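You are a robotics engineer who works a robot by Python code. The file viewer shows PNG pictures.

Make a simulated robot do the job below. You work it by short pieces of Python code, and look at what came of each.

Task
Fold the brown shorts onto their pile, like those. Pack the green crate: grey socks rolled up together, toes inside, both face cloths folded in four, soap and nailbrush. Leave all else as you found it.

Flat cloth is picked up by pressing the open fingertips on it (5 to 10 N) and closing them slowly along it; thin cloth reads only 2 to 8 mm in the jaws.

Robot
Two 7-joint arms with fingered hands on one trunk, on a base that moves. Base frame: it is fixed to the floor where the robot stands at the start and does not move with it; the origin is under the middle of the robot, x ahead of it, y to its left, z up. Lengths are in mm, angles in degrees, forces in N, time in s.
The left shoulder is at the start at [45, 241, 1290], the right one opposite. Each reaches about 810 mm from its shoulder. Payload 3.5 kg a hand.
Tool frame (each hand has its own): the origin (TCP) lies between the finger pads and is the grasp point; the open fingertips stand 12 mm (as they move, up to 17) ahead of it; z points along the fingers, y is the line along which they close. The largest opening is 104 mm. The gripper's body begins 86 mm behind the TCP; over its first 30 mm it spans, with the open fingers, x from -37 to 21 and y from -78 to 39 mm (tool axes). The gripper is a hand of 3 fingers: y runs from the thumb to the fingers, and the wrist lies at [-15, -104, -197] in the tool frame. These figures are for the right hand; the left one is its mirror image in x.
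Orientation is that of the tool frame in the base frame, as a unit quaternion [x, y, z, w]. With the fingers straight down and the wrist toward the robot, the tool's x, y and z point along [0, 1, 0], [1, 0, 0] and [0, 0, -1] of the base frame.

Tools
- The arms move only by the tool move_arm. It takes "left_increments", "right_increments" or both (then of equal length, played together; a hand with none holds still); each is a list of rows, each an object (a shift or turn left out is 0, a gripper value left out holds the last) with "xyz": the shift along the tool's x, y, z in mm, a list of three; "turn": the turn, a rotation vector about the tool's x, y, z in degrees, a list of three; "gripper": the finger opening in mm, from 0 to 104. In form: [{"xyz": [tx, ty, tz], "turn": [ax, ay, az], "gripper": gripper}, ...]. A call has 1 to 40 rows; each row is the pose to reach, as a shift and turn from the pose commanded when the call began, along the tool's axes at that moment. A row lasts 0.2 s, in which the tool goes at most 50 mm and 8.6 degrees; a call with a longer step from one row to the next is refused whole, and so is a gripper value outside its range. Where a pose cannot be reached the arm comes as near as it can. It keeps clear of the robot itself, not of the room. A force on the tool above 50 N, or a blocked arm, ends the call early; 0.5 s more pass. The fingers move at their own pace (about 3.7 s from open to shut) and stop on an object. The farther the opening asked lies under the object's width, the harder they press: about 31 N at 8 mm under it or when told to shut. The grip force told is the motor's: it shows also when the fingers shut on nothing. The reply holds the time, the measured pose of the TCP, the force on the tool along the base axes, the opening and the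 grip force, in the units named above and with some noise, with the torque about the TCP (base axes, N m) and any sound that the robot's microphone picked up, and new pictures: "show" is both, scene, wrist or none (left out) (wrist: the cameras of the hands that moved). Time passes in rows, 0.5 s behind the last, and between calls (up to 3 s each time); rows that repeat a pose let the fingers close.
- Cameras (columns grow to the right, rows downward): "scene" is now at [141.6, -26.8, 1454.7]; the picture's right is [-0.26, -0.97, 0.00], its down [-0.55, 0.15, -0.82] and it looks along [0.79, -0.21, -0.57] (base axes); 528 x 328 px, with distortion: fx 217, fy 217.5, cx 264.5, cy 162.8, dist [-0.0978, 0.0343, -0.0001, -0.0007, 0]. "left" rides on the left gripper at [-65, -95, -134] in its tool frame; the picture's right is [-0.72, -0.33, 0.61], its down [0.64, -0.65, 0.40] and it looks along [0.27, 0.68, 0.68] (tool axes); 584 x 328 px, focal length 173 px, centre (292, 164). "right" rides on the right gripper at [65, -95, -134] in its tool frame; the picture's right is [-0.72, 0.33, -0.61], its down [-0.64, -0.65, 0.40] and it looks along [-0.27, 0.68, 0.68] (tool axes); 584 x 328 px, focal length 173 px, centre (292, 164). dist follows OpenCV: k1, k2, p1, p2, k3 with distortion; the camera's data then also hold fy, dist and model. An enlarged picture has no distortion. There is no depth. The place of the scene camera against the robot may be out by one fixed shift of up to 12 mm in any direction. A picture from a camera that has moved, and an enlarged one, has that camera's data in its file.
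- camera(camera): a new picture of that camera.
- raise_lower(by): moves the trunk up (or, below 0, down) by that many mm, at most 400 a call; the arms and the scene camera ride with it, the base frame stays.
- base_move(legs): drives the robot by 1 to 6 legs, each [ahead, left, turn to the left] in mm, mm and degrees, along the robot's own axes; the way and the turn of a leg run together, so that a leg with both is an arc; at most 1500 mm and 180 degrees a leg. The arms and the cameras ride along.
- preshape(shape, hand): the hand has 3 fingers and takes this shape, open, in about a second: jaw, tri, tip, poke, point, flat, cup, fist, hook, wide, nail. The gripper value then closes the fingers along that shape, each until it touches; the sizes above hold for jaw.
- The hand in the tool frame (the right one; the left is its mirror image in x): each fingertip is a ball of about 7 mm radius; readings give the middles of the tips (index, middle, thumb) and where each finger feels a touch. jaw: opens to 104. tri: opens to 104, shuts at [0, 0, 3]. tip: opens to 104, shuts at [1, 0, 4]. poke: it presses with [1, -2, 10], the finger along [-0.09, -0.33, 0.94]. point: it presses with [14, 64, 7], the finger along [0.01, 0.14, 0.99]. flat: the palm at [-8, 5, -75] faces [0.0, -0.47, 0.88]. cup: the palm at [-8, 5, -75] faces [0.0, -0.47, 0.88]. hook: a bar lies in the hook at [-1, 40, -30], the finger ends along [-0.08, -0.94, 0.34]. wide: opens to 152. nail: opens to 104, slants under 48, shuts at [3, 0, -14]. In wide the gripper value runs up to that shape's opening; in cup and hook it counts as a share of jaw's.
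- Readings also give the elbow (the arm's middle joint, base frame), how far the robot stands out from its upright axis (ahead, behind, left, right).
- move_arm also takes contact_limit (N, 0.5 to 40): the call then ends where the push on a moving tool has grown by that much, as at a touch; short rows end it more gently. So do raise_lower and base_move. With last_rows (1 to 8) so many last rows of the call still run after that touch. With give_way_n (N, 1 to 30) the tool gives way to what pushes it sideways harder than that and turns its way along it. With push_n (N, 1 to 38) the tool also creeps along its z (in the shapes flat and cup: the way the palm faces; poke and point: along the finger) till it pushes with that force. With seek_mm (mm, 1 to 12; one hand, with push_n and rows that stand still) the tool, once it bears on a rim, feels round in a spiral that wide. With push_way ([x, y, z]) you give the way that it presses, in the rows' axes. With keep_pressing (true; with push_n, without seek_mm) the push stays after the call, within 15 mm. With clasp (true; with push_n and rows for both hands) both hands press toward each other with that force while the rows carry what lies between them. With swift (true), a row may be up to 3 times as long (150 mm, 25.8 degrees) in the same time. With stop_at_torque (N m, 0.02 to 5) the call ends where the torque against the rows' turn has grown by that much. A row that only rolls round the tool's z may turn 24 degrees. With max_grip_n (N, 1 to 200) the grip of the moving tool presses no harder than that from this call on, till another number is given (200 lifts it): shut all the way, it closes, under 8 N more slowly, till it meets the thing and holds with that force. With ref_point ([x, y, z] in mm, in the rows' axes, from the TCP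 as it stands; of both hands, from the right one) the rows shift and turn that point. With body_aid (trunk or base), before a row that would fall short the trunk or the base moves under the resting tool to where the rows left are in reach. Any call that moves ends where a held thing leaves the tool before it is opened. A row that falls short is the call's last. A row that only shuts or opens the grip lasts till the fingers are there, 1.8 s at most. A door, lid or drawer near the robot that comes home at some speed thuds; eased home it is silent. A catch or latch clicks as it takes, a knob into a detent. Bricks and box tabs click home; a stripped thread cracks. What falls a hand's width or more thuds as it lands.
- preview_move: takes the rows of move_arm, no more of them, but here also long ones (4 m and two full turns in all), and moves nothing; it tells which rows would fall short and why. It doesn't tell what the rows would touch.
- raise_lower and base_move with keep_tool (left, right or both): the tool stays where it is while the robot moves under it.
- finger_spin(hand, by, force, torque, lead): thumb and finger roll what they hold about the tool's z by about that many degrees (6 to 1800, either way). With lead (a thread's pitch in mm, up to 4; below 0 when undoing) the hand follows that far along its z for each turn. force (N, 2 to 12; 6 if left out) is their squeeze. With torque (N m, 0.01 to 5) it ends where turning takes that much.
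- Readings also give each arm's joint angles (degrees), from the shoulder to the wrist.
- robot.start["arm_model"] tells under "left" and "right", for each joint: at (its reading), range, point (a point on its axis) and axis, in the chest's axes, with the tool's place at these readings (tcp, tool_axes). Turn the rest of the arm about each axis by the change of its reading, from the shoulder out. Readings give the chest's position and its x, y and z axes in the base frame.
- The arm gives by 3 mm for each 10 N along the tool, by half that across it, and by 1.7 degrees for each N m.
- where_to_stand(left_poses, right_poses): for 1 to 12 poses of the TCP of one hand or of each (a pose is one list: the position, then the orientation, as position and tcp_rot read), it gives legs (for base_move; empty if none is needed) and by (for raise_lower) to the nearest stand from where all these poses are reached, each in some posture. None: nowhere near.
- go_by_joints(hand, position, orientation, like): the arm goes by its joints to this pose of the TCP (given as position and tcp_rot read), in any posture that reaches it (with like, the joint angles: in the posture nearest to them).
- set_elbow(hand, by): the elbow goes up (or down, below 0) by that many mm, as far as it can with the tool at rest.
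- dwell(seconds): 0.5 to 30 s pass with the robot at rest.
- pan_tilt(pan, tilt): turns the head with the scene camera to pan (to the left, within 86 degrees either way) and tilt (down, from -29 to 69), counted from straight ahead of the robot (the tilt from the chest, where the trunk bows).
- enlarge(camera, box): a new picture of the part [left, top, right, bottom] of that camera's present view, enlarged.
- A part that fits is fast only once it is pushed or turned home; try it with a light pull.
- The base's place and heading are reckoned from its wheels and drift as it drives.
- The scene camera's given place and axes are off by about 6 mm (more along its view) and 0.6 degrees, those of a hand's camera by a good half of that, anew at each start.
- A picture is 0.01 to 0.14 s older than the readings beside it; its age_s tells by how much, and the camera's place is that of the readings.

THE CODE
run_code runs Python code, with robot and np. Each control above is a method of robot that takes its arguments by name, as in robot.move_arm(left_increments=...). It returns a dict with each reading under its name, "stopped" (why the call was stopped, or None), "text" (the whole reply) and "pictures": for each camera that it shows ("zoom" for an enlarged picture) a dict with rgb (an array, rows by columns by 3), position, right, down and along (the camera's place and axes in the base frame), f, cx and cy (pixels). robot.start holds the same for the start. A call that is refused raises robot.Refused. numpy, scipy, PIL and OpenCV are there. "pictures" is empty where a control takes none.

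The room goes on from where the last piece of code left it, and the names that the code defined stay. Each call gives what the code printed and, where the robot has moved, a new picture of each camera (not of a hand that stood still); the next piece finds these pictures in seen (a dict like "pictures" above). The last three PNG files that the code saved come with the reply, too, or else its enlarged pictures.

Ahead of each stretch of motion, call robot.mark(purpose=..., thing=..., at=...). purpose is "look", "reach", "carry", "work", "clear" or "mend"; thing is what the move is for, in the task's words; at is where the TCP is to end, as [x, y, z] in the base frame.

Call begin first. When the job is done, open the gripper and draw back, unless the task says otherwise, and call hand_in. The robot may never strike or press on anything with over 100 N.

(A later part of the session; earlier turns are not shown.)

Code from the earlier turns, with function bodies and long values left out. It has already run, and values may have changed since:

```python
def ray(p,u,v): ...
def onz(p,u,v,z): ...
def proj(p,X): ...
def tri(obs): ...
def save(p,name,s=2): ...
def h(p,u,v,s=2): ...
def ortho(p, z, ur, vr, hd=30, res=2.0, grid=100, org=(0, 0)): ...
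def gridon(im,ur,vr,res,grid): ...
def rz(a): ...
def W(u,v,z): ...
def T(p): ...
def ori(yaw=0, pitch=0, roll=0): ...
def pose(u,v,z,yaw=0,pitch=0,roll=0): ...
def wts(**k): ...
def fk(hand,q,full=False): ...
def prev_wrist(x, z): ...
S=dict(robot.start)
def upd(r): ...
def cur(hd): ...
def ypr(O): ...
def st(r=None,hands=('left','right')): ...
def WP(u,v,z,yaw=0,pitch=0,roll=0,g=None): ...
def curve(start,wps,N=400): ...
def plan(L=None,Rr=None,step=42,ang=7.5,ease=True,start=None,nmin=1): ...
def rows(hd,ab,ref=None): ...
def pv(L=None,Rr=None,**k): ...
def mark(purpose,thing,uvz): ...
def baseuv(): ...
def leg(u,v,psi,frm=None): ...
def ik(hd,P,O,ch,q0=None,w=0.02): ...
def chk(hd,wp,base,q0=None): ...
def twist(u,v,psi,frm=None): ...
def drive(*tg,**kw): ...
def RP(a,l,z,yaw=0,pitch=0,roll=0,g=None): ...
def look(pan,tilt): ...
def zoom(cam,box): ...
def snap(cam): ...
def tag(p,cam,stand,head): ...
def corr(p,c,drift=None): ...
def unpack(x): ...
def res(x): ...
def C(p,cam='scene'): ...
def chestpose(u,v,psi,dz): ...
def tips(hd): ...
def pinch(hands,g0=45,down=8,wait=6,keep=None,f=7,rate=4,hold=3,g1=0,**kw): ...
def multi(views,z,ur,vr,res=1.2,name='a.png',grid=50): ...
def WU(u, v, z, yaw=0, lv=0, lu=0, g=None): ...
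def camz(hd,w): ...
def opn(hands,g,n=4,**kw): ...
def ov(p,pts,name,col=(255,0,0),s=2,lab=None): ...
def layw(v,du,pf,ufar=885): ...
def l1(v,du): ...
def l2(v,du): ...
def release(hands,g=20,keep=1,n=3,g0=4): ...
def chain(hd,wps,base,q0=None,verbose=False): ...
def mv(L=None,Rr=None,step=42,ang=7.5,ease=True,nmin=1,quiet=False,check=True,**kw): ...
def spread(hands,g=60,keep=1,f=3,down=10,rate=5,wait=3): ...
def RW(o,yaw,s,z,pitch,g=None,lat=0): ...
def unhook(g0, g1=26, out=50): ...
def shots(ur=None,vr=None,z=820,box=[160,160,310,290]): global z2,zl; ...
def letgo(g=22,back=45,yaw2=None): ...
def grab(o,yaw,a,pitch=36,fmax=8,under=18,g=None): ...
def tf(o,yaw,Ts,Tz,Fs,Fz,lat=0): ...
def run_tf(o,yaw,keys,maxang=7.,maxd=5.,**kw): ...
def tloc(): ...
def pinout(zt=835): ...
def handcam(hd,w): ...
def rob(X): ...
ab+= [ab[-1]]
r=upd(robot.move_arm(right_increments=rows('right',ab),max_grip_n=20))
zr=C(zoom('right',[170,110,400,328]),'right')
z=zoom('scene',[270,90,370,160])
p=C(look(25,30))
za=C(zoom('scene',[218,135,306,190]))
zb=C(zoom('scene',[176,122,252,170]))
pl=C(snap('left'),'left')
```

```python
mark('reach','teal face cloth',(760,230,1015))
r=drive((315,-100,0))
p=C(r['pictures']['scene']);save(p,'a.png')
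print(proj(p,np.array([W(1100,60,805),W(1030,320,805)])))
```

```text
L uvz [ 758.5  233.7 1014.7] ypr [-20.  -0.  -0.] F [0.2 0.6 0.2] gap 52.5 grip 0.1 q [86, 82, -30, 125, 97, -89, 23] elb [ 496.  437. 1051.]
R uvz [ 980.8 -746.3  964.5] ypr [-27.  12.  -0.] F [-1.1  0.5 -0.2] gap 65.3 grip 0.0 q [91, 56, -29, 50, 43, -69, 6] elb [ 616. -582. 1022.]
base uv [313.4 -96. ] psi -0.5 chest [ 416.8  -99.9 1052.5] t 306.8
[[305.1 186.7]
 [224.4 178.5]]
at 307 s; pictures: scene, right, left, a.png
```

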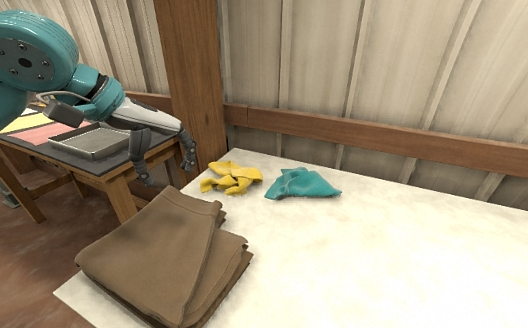

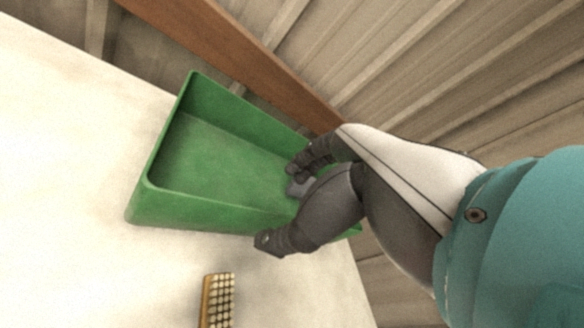

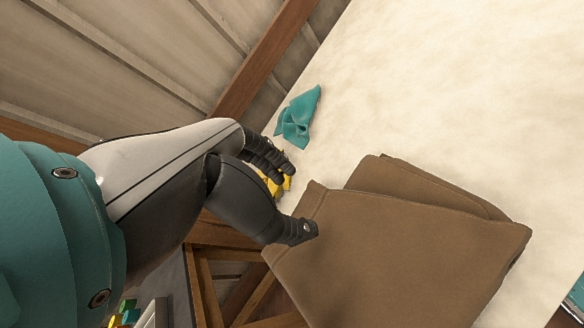

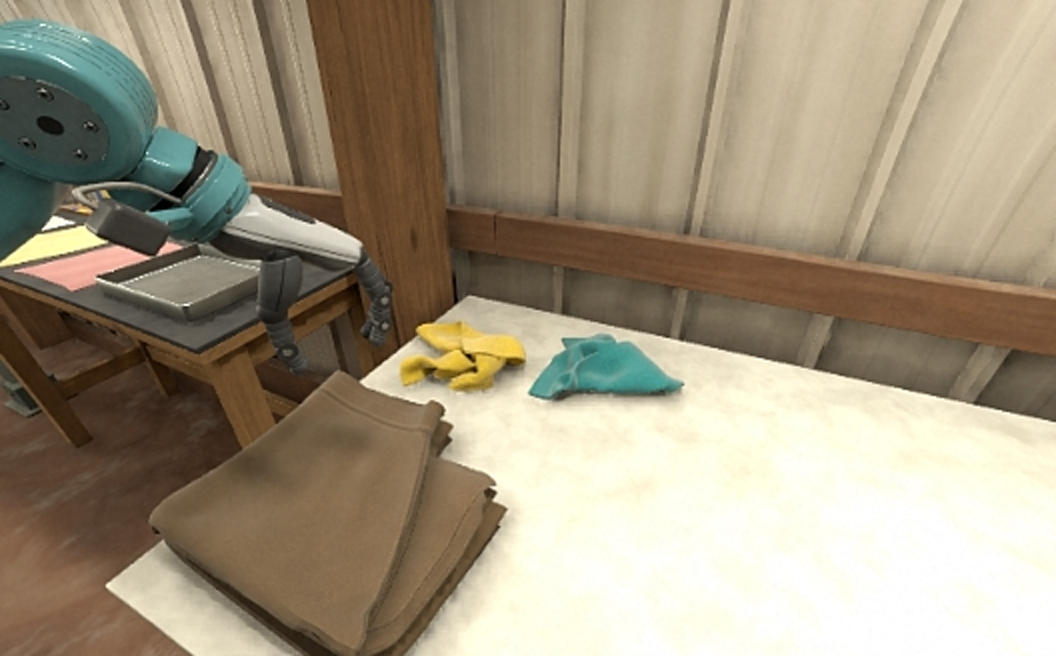

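```python
za2=C(zoom('scene',[256,155,350,213]));save(za2,'a.png')
zb2=C(zoom('scene',[190,150,272,201]));save(zb2,'b.png')
zl=C(zoom('left',[240,75,370,160]),'left');save(zl,'c.png')
```

```text
at 307 s; pictures: a.png, b.png, c.png
```

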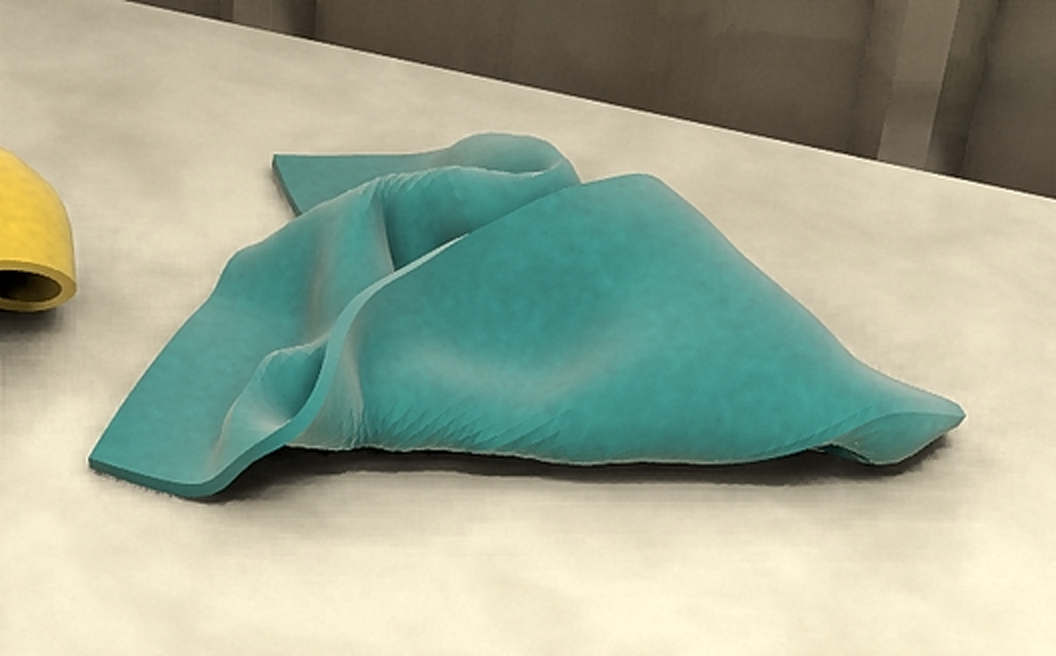

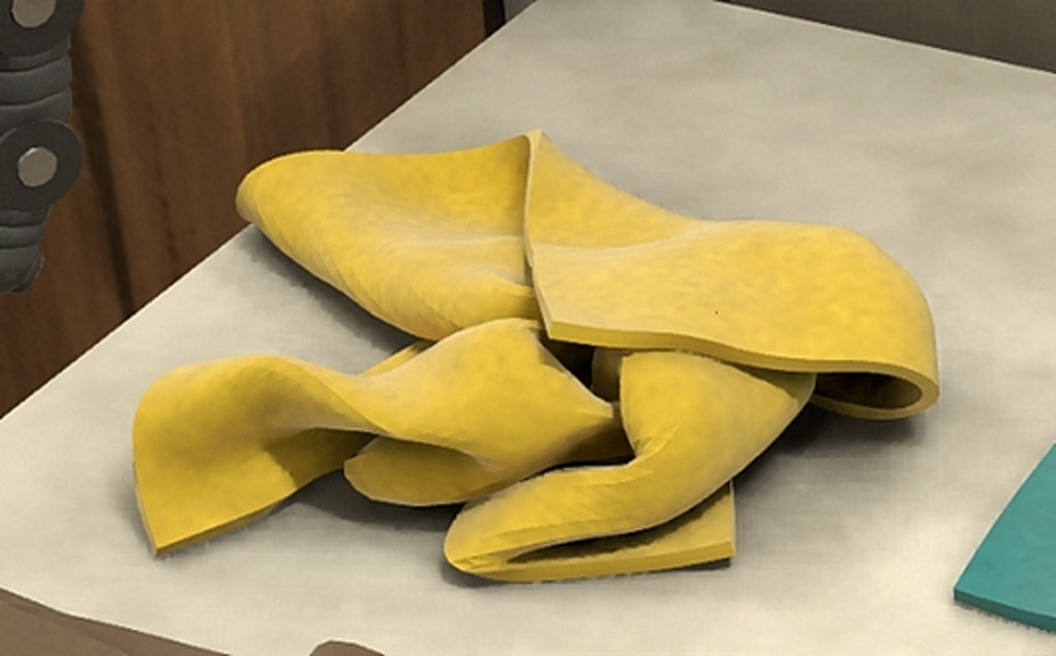

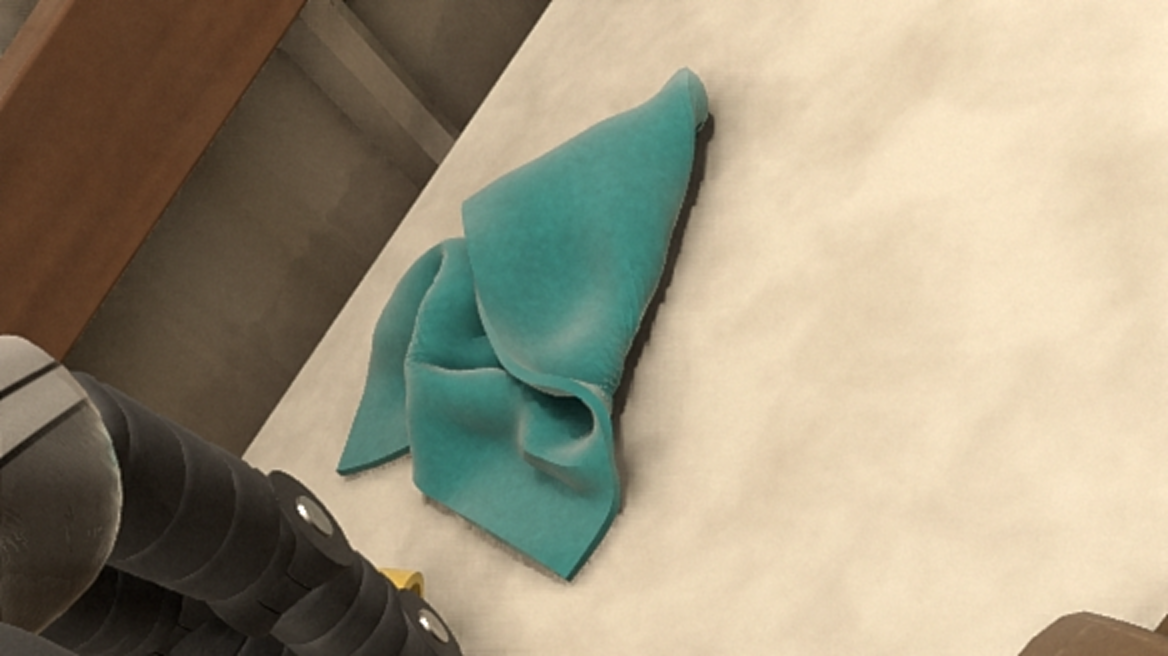

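```python
def tt(*a):
    r=tri(list(a));return r
pts={'A':[h(za2,90,461),h(zl,570,578)],'A2':[h(za2,210,488),h(zl,617,512)],'B':[h(za2,648,175),h(zl,464,204)],'D':[h(za2,274,157),h(zl,338,470)],'tip':[h(za2,963,413),h(zl,686,69)],'E':[h(za2,235,257),h(zl,417,488)]}
for k,v in pts.items(): print(k,tri(v))
multi([za2,zl],812,(950,1260),(-80,230),res=.55)
```

```text
A (array([791.6, 643.5, 801.3]), [1.4, 1.4])
A2 (array([814.7, 620.1, 794.7]), [0.1, 0.1])
B (array([977.9, 618.7, 839. ]), [1.0, 1.0])
D (array([929.4, 733.3, 804.6]), [1.5, 1.5])
tip (array([998.6, 514.3, 807.3]), [1.3, 1.3])
E (array([882.5, 694.5, 805.4]), [1.9, 1.9])
at 307 s; pictures: a.png
```

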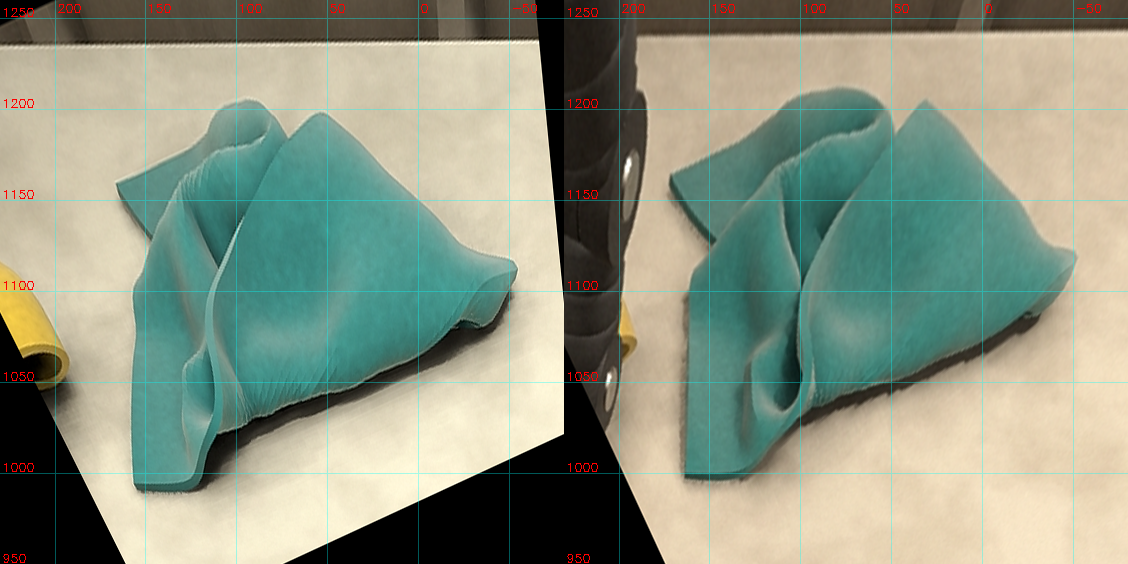

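```python
print(T(onz(*h(za2,90,459),805)),T(onz(*h(zl,570,576),805)))
mark('reach','teal face cloth',(1018,145,812))
mv(L=[WP(930,175,950,-6,5,0,34),WP(1012,146,862,0,5,0,34)],Rr=[WP(900,-500,975,-5,10,0,40),WP(840,-260,950,18,8,0,40)])
zl=C(zoom('left',[200,130,400,290]),'left');save(zl,'b.png')
za3=C(zoom('scene',[236,145,350,216]));save(za3,'c.png')
multi([za3,zl],804,(960,1100),(80,220),res=.3,grid=20);print(tips('left'))
```

```text
[1001.8  159.5  805. ] [1006.   161.1  805. ]
L uvz [1011.7  146.   862. ] ypr [-0.  5.  0.] F [-0.  -0.1  0.3] gap 33.3 grip 0.0 q [83, 39, -54, 89, 44, -77, 38] elb [672. 313. 964.]
R uvz [ 840.5 -260.7  949.8] ypr [18.  8. -0.] F [-1.1 -0.5  0.2] gap 41.3 grip 0.1 q [79, 41, -38, 130, 55, -101, 45] elb [ 658. -525.  957.]
base uv [313.4 -95.5] psi -0.5 chest [ 416.8  -99.8 1052.8] t 310.7
  > left joints allow a turn about the tool's z of: [90.0, -100.0]
  > right joints allow a turn about the tool's z of: [120.0, -210.0]
[[1035.4  140.   860.5]
 [1035.8  156.4  860.5]
 [ 987.3  145.6  856. ]]
at 311 s; pictures: scene, right, left, b.png, c.png, a.png
```

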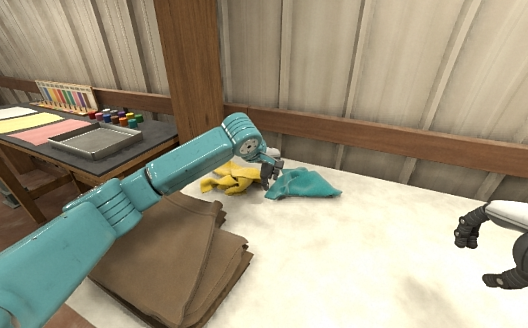

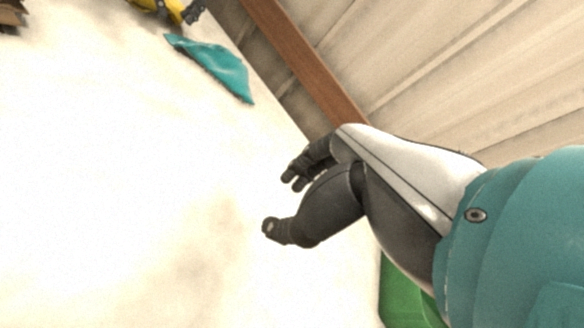

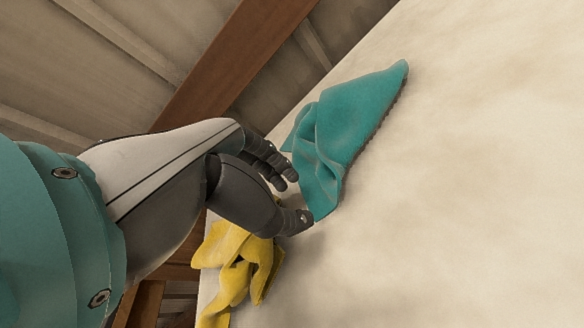

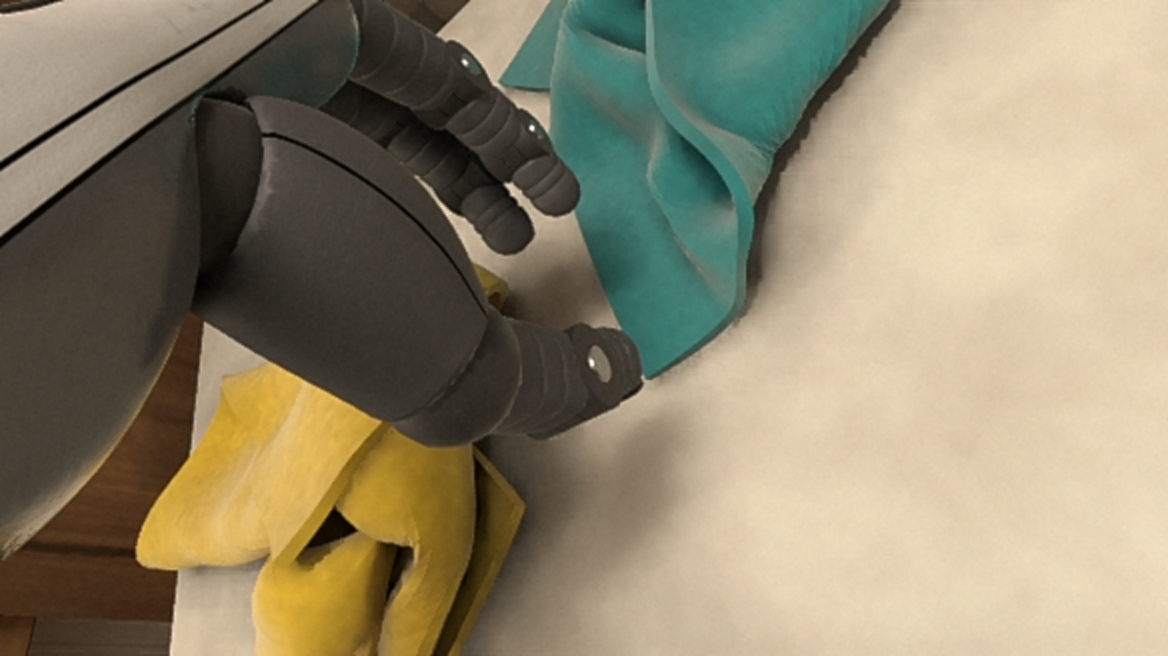

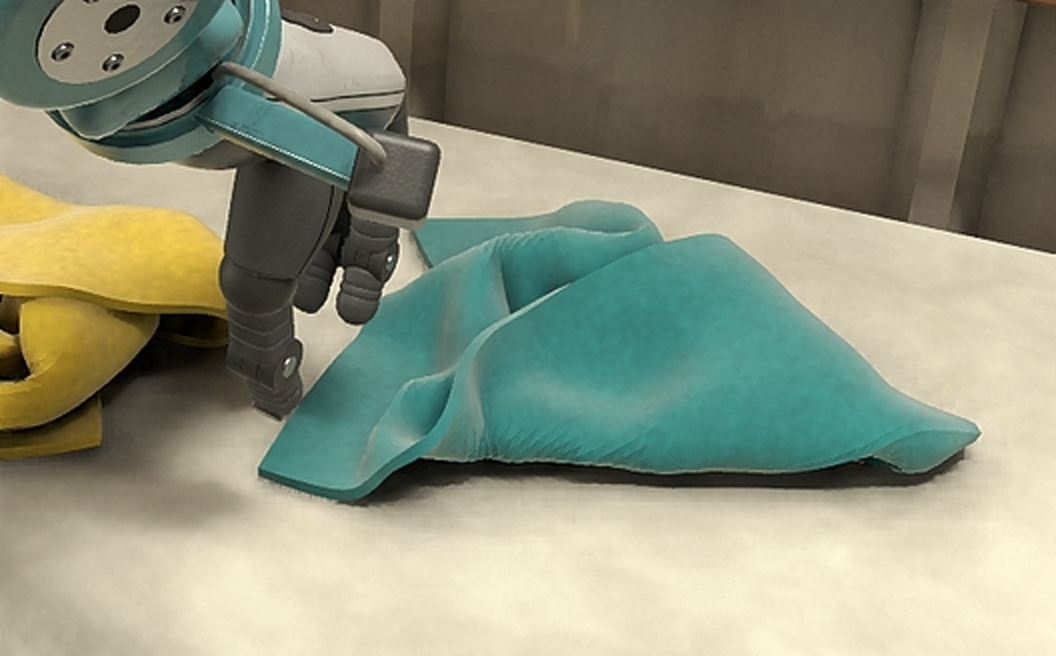

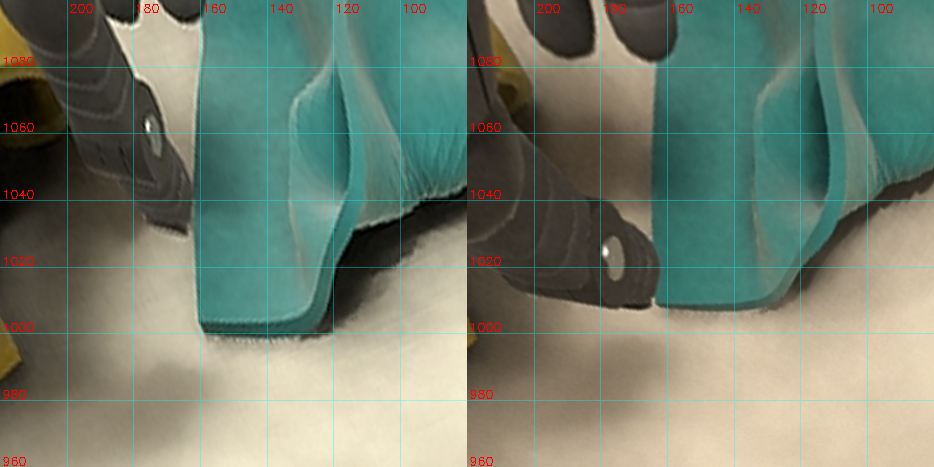

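```python
mark('reach','teal face cloth',(1021,149,812))
mv(L=[WP(1020,149,822,0,5,0,34)],quiet=True)
r=pinch(['left'],g0=34,down=9,wait=4,keep={'left':0.9},f=6,max_grip_n=20)
print(tips('left'))
zl=C(zoom('left',[230,150,390,270]),'left');save(zl,'b.png')
za3=C(zoom('scene',[236,145,350,216]));save(za3,'c.png')
```

```text
L uvz [1034.  148.  813.] ypr [ 0.  5. -0.] F [-2.3 -0.6  7. ] gap 6.0 grip 20.3 q [79, 36, -54, 81, 40, -69, 37] elb [674. 299. 945.]
base uv [313.4 -95.5] psi -0.5 chest [ 416.1 -100.2 1052.9] t 315.1
  > left joints allow a turn about the tool's z of: [70.0, -90.0]
[[1043.5  142.8  810.3]
 [1042.3  159.1  810.1]
 [1028.7  146.1  811.3]]
at 315 s; pictures: scene, left, b.png, c.png
```

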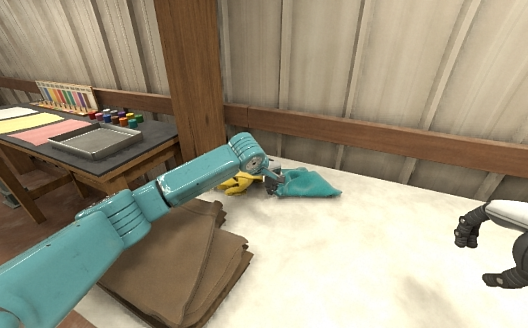

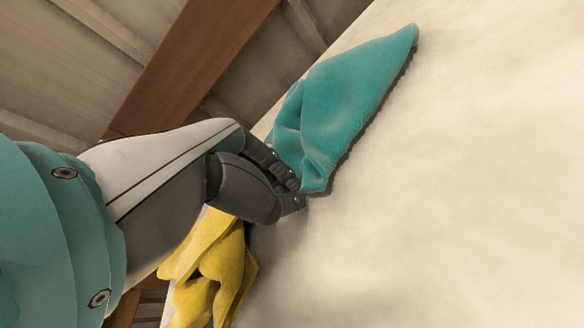

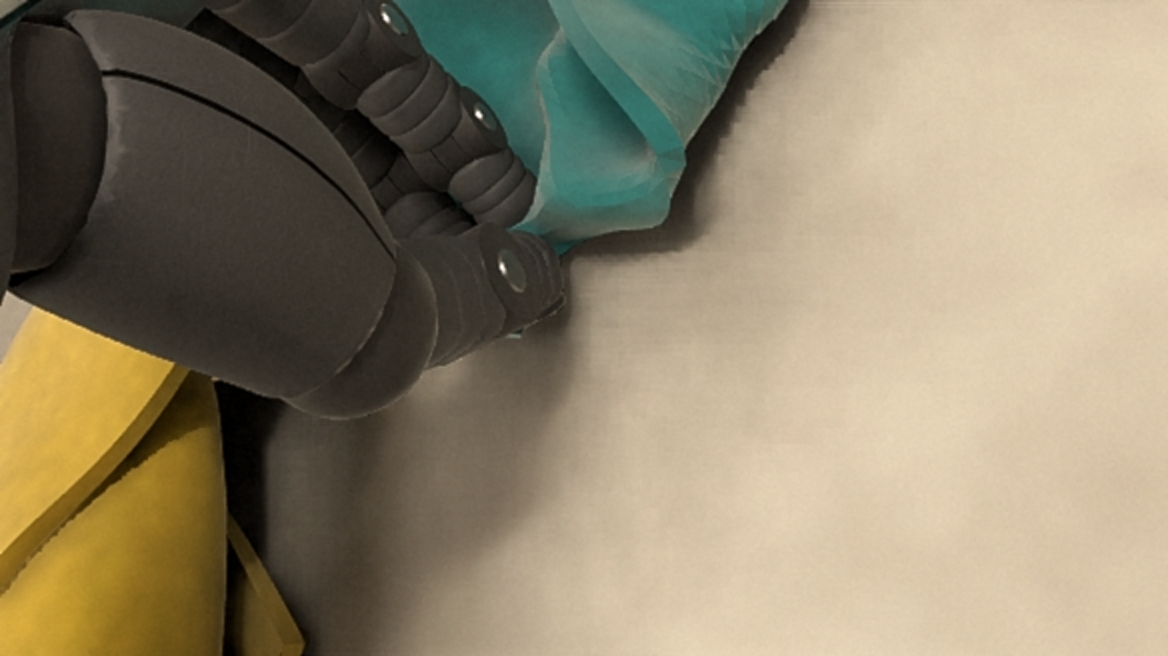

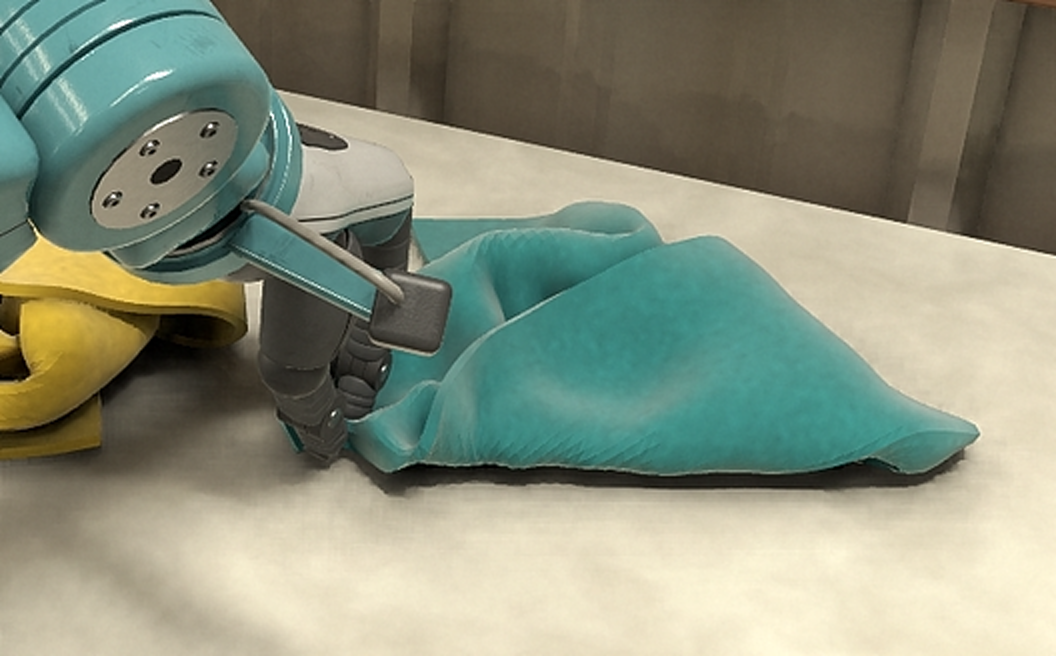

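```python
mark('carry','teal face cloth',(790,-60,835))
mv(L=[WP(1020,130,828,0,5,0,0),WP(930,20,835,-5,8,0,0),WP(790,-60,835,-8,10,0,0)],step=32)
p=C(snap('scene'));print(proj(p,np.array([W(900,-20,805)])))
za3=C(zoom('scene',[270,165,420,290]));save(za3,'c.png')
zl=C(zoom('left',[230,50,430,240]),'left');save(zl,'b.png')
zr=C(zoom('right',[60,20,300,200]),'right');save(zr,'a.png')
```

```text
L uvz [791.5 -60.  832.6] ypr [-7. 11.  1.] F [-0.2  0.5  0.3] gap 3.4 grip 19.4 q [72, 22, -69, 133, 19, -110, 73] elb [682. 227. 894.]
base uv [315.4 -97.8] psi -0.2 chest [ 412.7 -100.3 1054.3] t 318.6
  > left joints allow a turn about the tool's z of: [260.0, -10.0]
  > the left forearm leant on something, up to 119 N
[[314.9 241. ]]
at 319 s; pictures: scene, left, c.png, b.png, a.png
```

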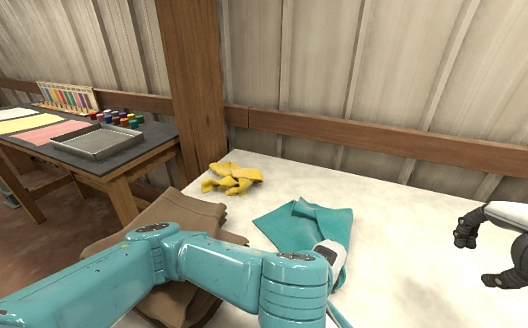

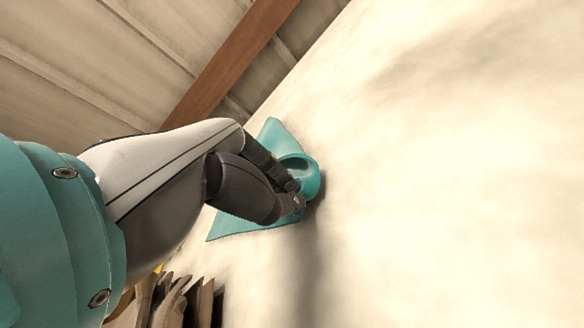

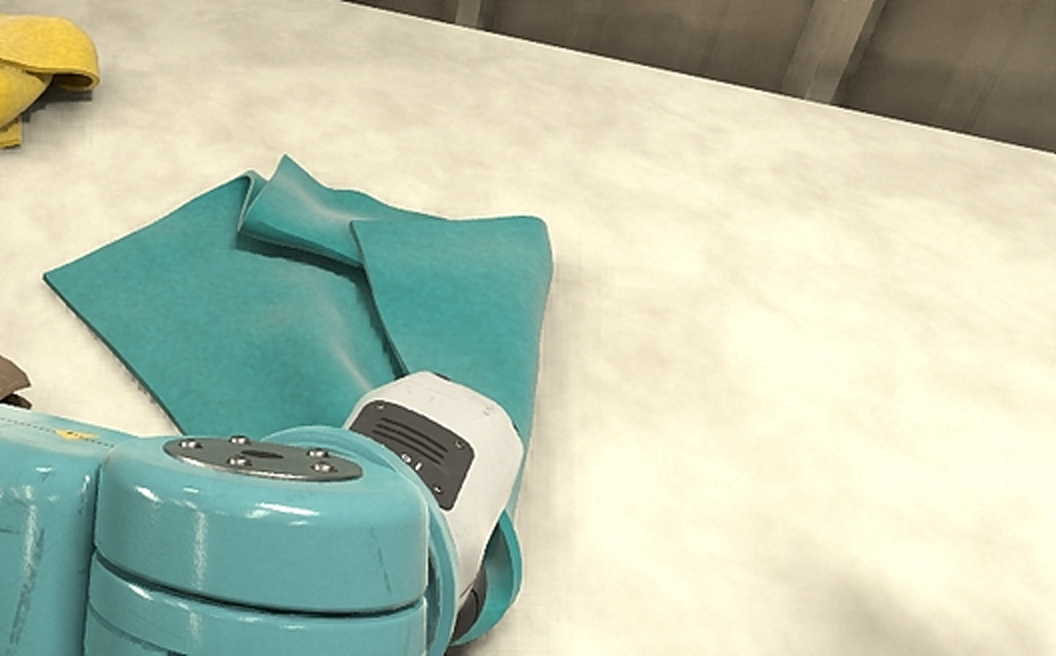

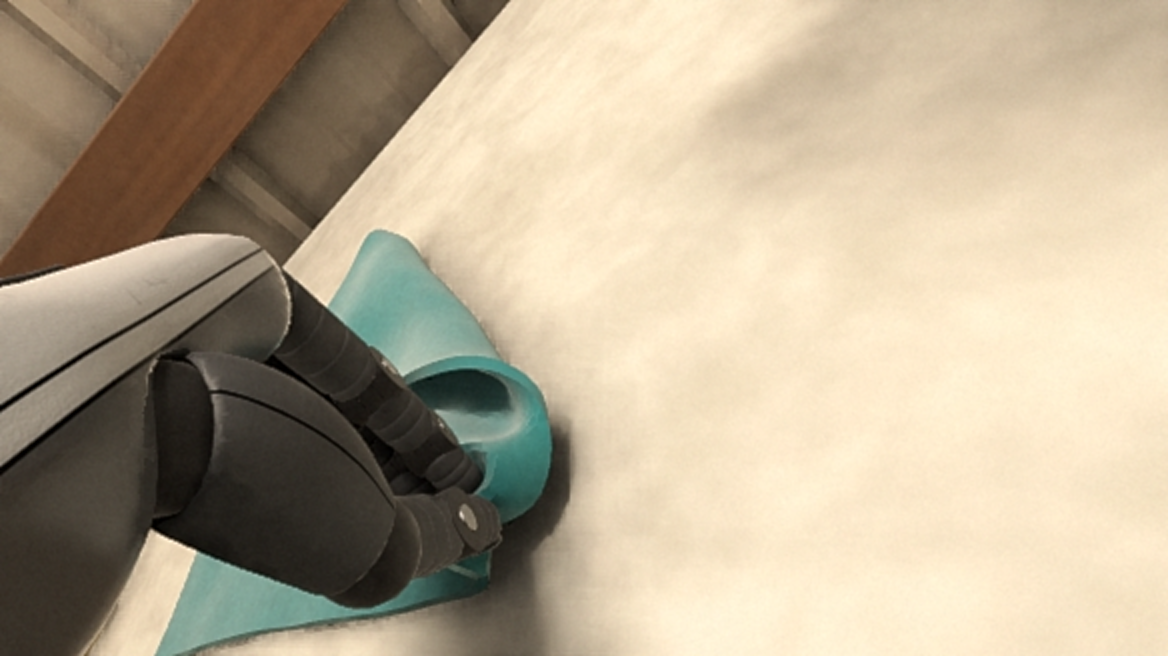

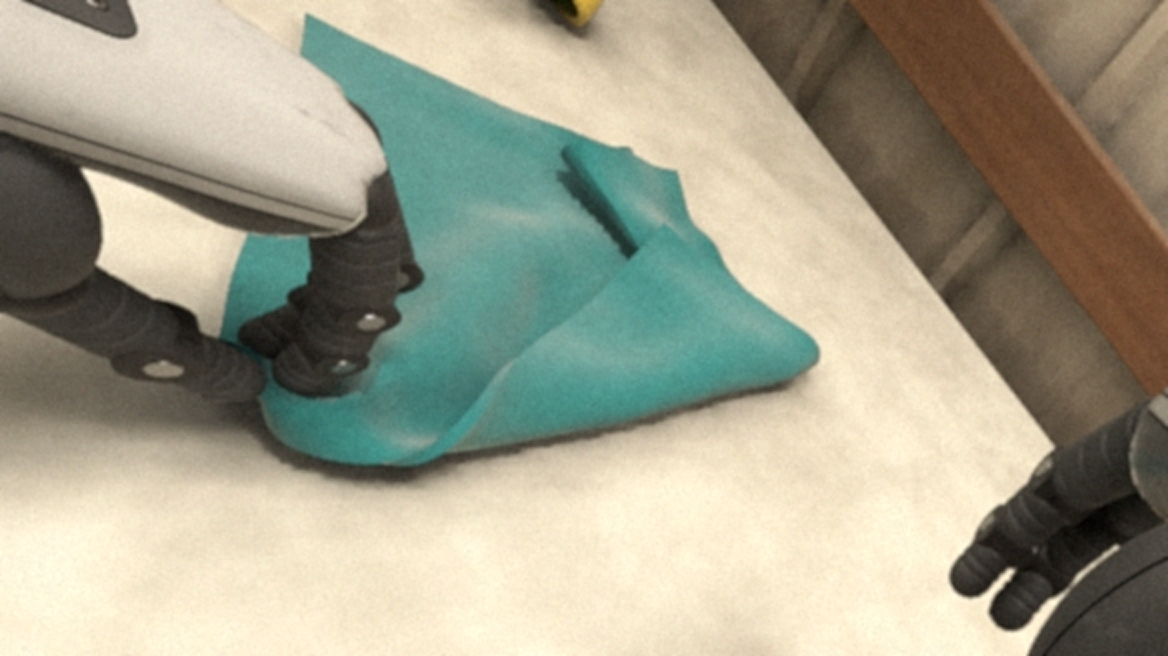

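```python
mark('mend','left forearm off the pile of shorts',(790,-60,835))
r=upd(robot.set_elbow(hand='left',by=130));st(r,('left',))
p=C(snap('scene'));save(p,'a.png')
```

```text
L uvz [790.4 -62.9 828.8] ypr [-8. 10.  0.] F [-0.7  0.6 -0.1] gap 3.4 grip 20.3 q [101, 25, -95, 134, 36, -97, 99] elb [ 721.  242. 1018.]
base uv [315.3 -98. ] psi -0.2 chest [ 417.   -99.8 1052.5] t 320.3
  > the left forearm leant on something, up to 125 N
at 320 s; pictures: scene, left, a.png
```

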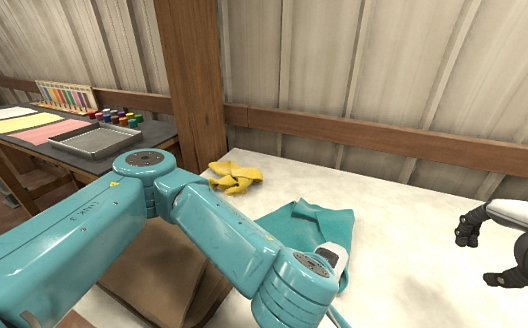

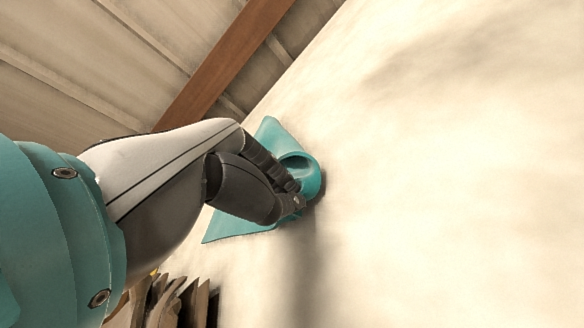

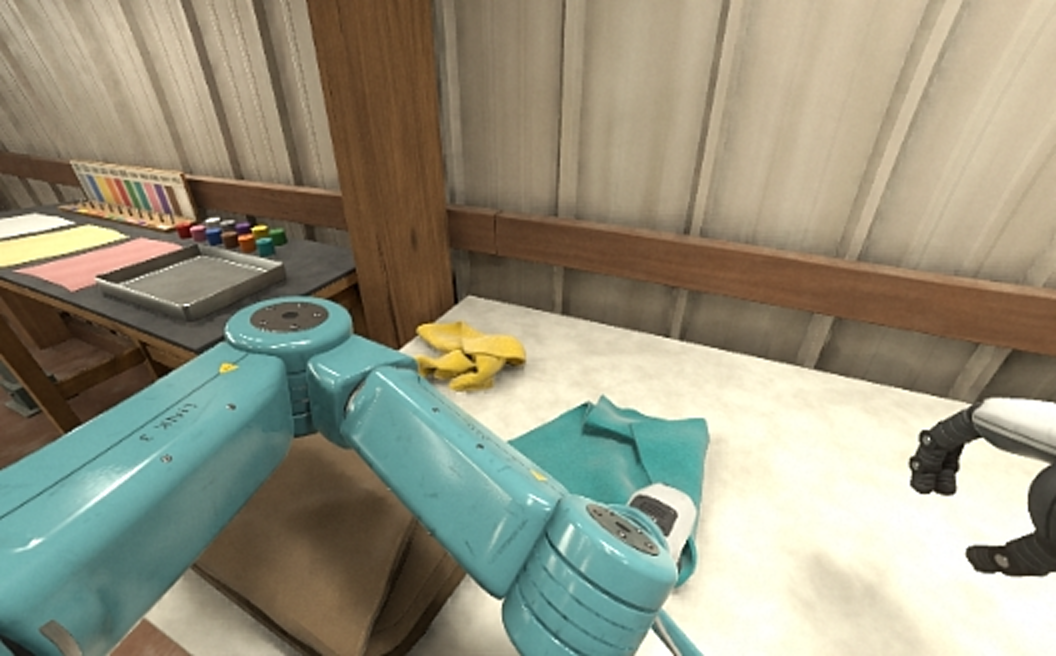

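```python
za3=C(zoom('scene',[240,180,390,300]));save(za3,'c.png')
zr=C(zoom('right',[60,20,300,200]),'right');save(zr,'a.png')
zp=C(zoom('left',[60,220,260,328]),'left');save(zp,'b.png')
r=robot.preview_move(left_increments=rows('left',[WP(800,-60,860,-8,10,0,0),WP(810,-60,900,-8,10,0,0)]))
print(r['text']);print(r.keys())
```

```text
every row is in reach
left fingertips at the last pose, as now bent (base frame): [[741.0, 357.0, 899.0], [733.0, 368.0, 901.0], [725.0, 352.0, 899.0]]
dict_keys(['stopped', 'text', 'every row is in reach', 'left fingertips at the last pose, as now bent (base frame)', 'pictures'])
at 320 s; pictures: scene, c.png, a.png, b.png
```

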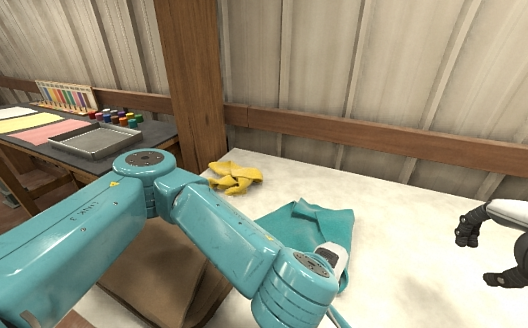

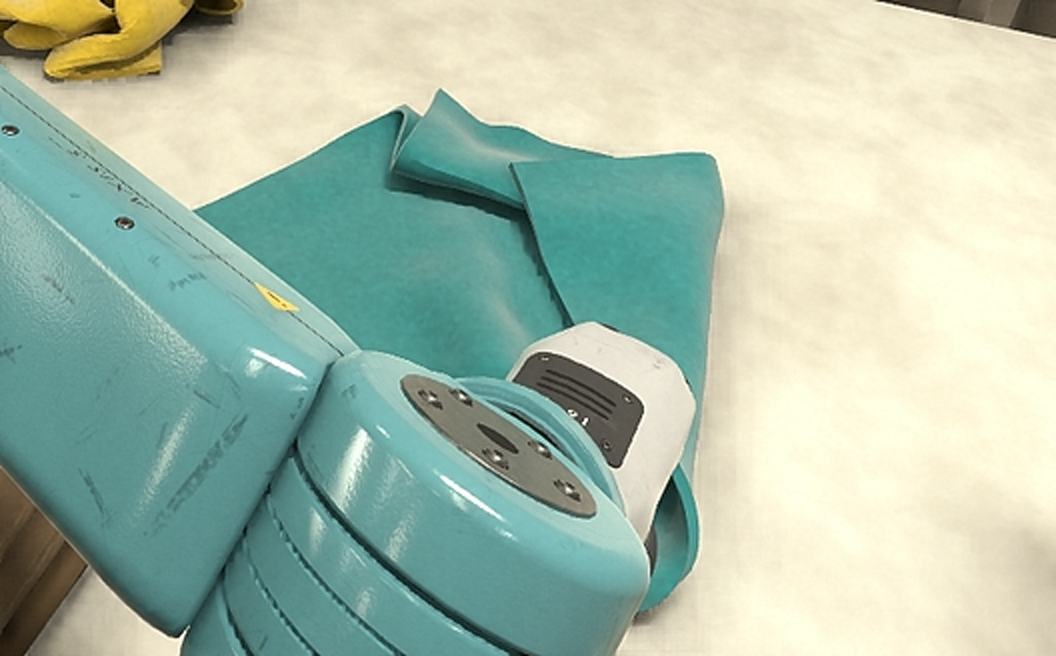

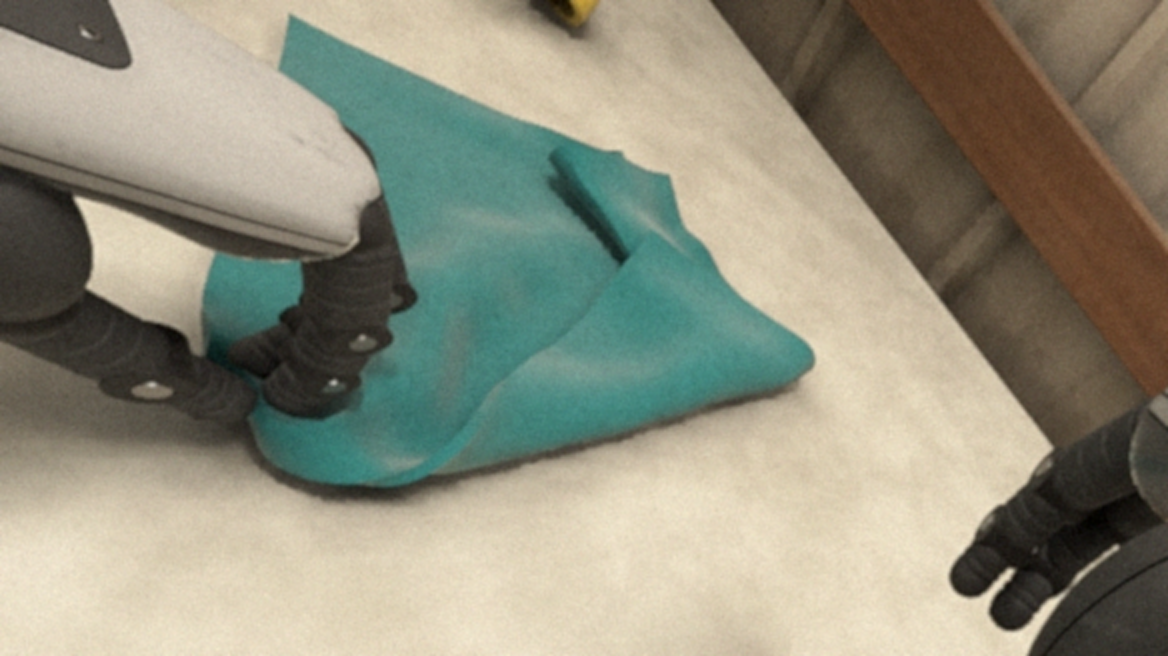

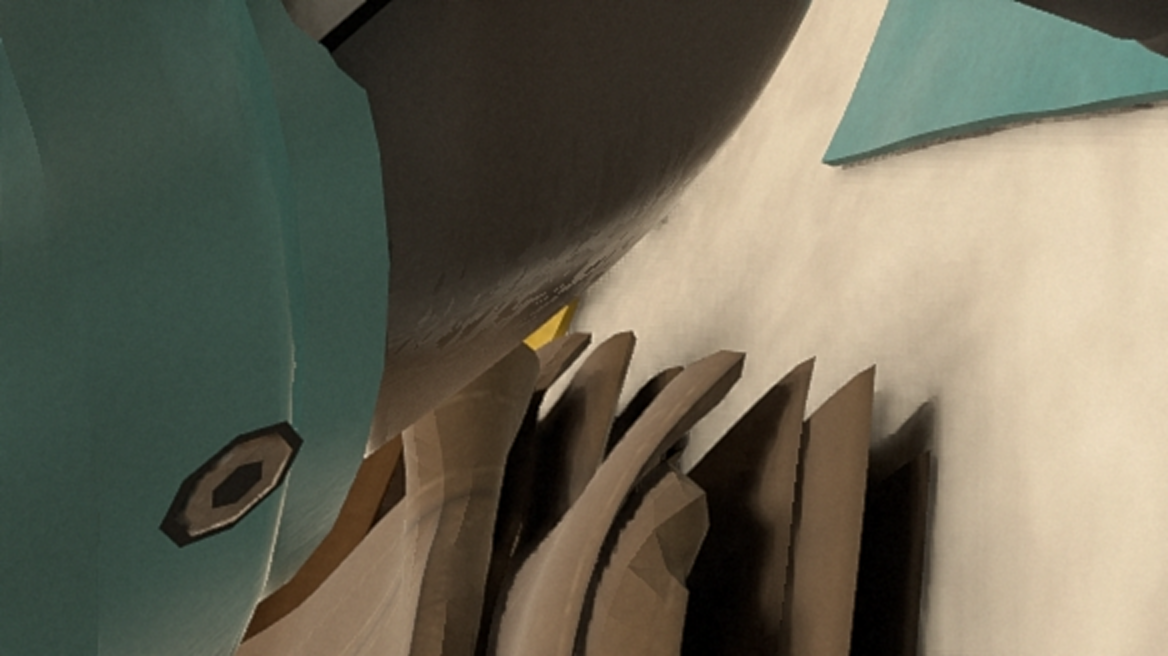

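```python
def t3(*a):
    X,e=tri(list(a));return T(X).round(1),e
print('B',t3(h(za3,510,163),h(zr,657,231)))
print('tip',t3(h(za3,718,160),h(zr,815,355)))
print('Cc',t3(h(za3,441,90),h(zr,668,175)))
print('D',T(onz(*h(zr,290,14),804)),T(onz(*h(zp,824,160),804)))
multi([za3,zr],815,(750,1130),(-160,180),res=.62)
print(robot.start['arm_model']['left'])
```

```text
B (array([977.4,   2.7, 827.6]), [1.7, 1.7])
tip (array([1019.4,  -92.9,  830.3]), [0.9, 0.9])
Cc (array([1022.2,   51.6,  823.2]), [0.7, 0.7])
D [897.3 151.2 804. ] [901.5 151.  804. ]
{'at': [85.49, 27.82, -76.52, 116.45, 50.15, -97.88, 80.89], 'range': [[-66.0, 170.0], [-23.0, 147.0], [-147.0, 147.0], [2.0, 144.0], [-164.0, 164.0], [-115.0, 115.0], [-172.0, 172.0]], 'point': [[20.0, 173.5, 0.0], [20.0, 240.5, 0.0], [99.8, 282.7, -6.3], [299.4, 356.6, -15.3], [330.7, 270.4, 3.9], [336.1, 85.3, 43.1], [372.1, 85.3, 1.5]], 'axis': [[0.0, -1.0, 0.0], [0.0786, 0.0, 0.9969], [-0.8817, -0.4667, 0.0696], [0.032, -0.2062, -0.978], [-0.0287, 0.9779, -0.2071], [-0.7466, -0.1588, -0.6461], [-0.6545, 0.0007, 0.7561]], 'slides': [False, False, False, False, False, False, False], 'tcp': [453.7, 70.0, -146.6], 'tool_axes': [[0.0001, 1.0, -0.0009], [0.9977, -0.0001, 0.0677], [0.0677, -0.0009, -0.9977]]}
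at 320 s; pictures: a.png
```

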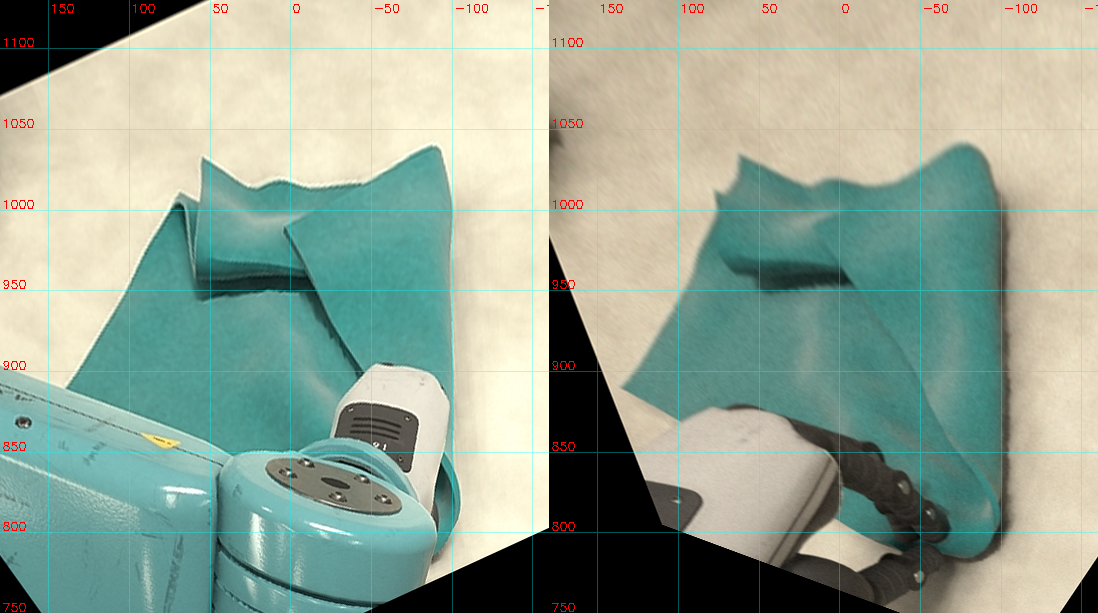

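```python
def chestnow():
    c=np.array(S['chest position'],float);ax=[k for k in S if k.startswith('chest') and 'ax' in k]
    return c,ax
print([k for k in S])
def elbclear(hd,P,O,ch):
    # least clearance of the elbow / forearm over table and pile, over every elbow place from straight out to straight down
    c,Rc=ch;sg=1 if hd=='left' else -1
    Sh=c+Rc@np.array([20,sg*240.5,0]);Wr=P+O@np.array([15*sg,-104,-197])
    d=np.linalg.norm(Wr-Sh);a,b=302.,280.
    if d>a+b-1: d=a+b-1
    n=(Wr-Sh)/np.linalg.norm(Wr-Sh);x=(a*a-b*b+d*d)/(2*d);rad=np.sqrt(max(a*a-x*x,0))
    dn=np.array([0,0,-1.]);dn=dn-n*(dn@n);dn/=np.linalg.norm(dn);out=np.cross(n,dn)
    if out@Rc[:,1]*sg<0: out=-out
    best=1e9
    for an in np.radians(np.arange(20,91,10)):
        E=Sh+n*x+rad*(np.cos(an)*dn+np.sin(an)*out)
        for k in (0,.25,.5):
            u,v,z=T(E+(Wr-E)*k)
            for (u0,u1,v0,v1,zt) in OBST:
                dd=np.linalg.norm([max(u0-u,0,u-u1),max(v0-v,0,v-v1),max(z-zt,0)])-62
                best=min(best,dd)
    return best
OBST=[(560,1260,-1150,425,800),(595,895,95,420,855),(990,1232,-1068,-643,900),(-600,575,-1800,-690,800)]
for dz in (-239,-160,-110):
    print(dz,[round(elbclear(hd,*w[:2],chestpose(315,b,0,dz))) for hd,w,b in [('left',WP(790,-60,835,-8,10),-98),('left',WP(790,-225,835,-8,10),-260),('left',WP(780,15,812,0,5),-260),('right',WP(780,-225,812,0,5),-260),('left',WP(760,-140,815,0,30),-260),('right',WP(760,-380,815,0,30),-260)]])
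```

```text
['stopped', 'text', 't', 'left_position', 'left_tcp_rot', 'left_wrist_force', 'left_wrist_torque', 'left_finger_gap', 'left_grasp_force', 'left_shape', 'left_fingertips', 'left_joint angles', 'left_elbow', 'right_position', 'right_tcp_rot', 'right_wrist_force', 'right_wrist_torque', 'right_finger_gap', 'right_grasp_force', 'right_shape', 'right_fingertips', 'right_joint angles', 'right_elbow', 'trunk travel left (down, up)', 'robot x, y, heading', 'stands out', 'chest position', 'chest axes', 'head pan, tilt', 'pictures', 'arm_model', "left joints allow a turn about the tool's z of", "right joints allow a turn about the tool's z of", 'left_mean force', 'right_mean force', 'left_touch', 'stopped in row 13 (left hand)', 'left hand out of reach, approached as far as the arm can', 'the left forearm leant on something, up to 119 N', 'the left forearm leant on something, up to 125 N']
-239 [-62, -62, -26, -57, -57, -36]
-160 [-24, -3, 29, 3, 21, 20]
-110 [27, 36, 56, 52, 57, 60]
at 320 s; pictures: none, as the robot has not moved
```

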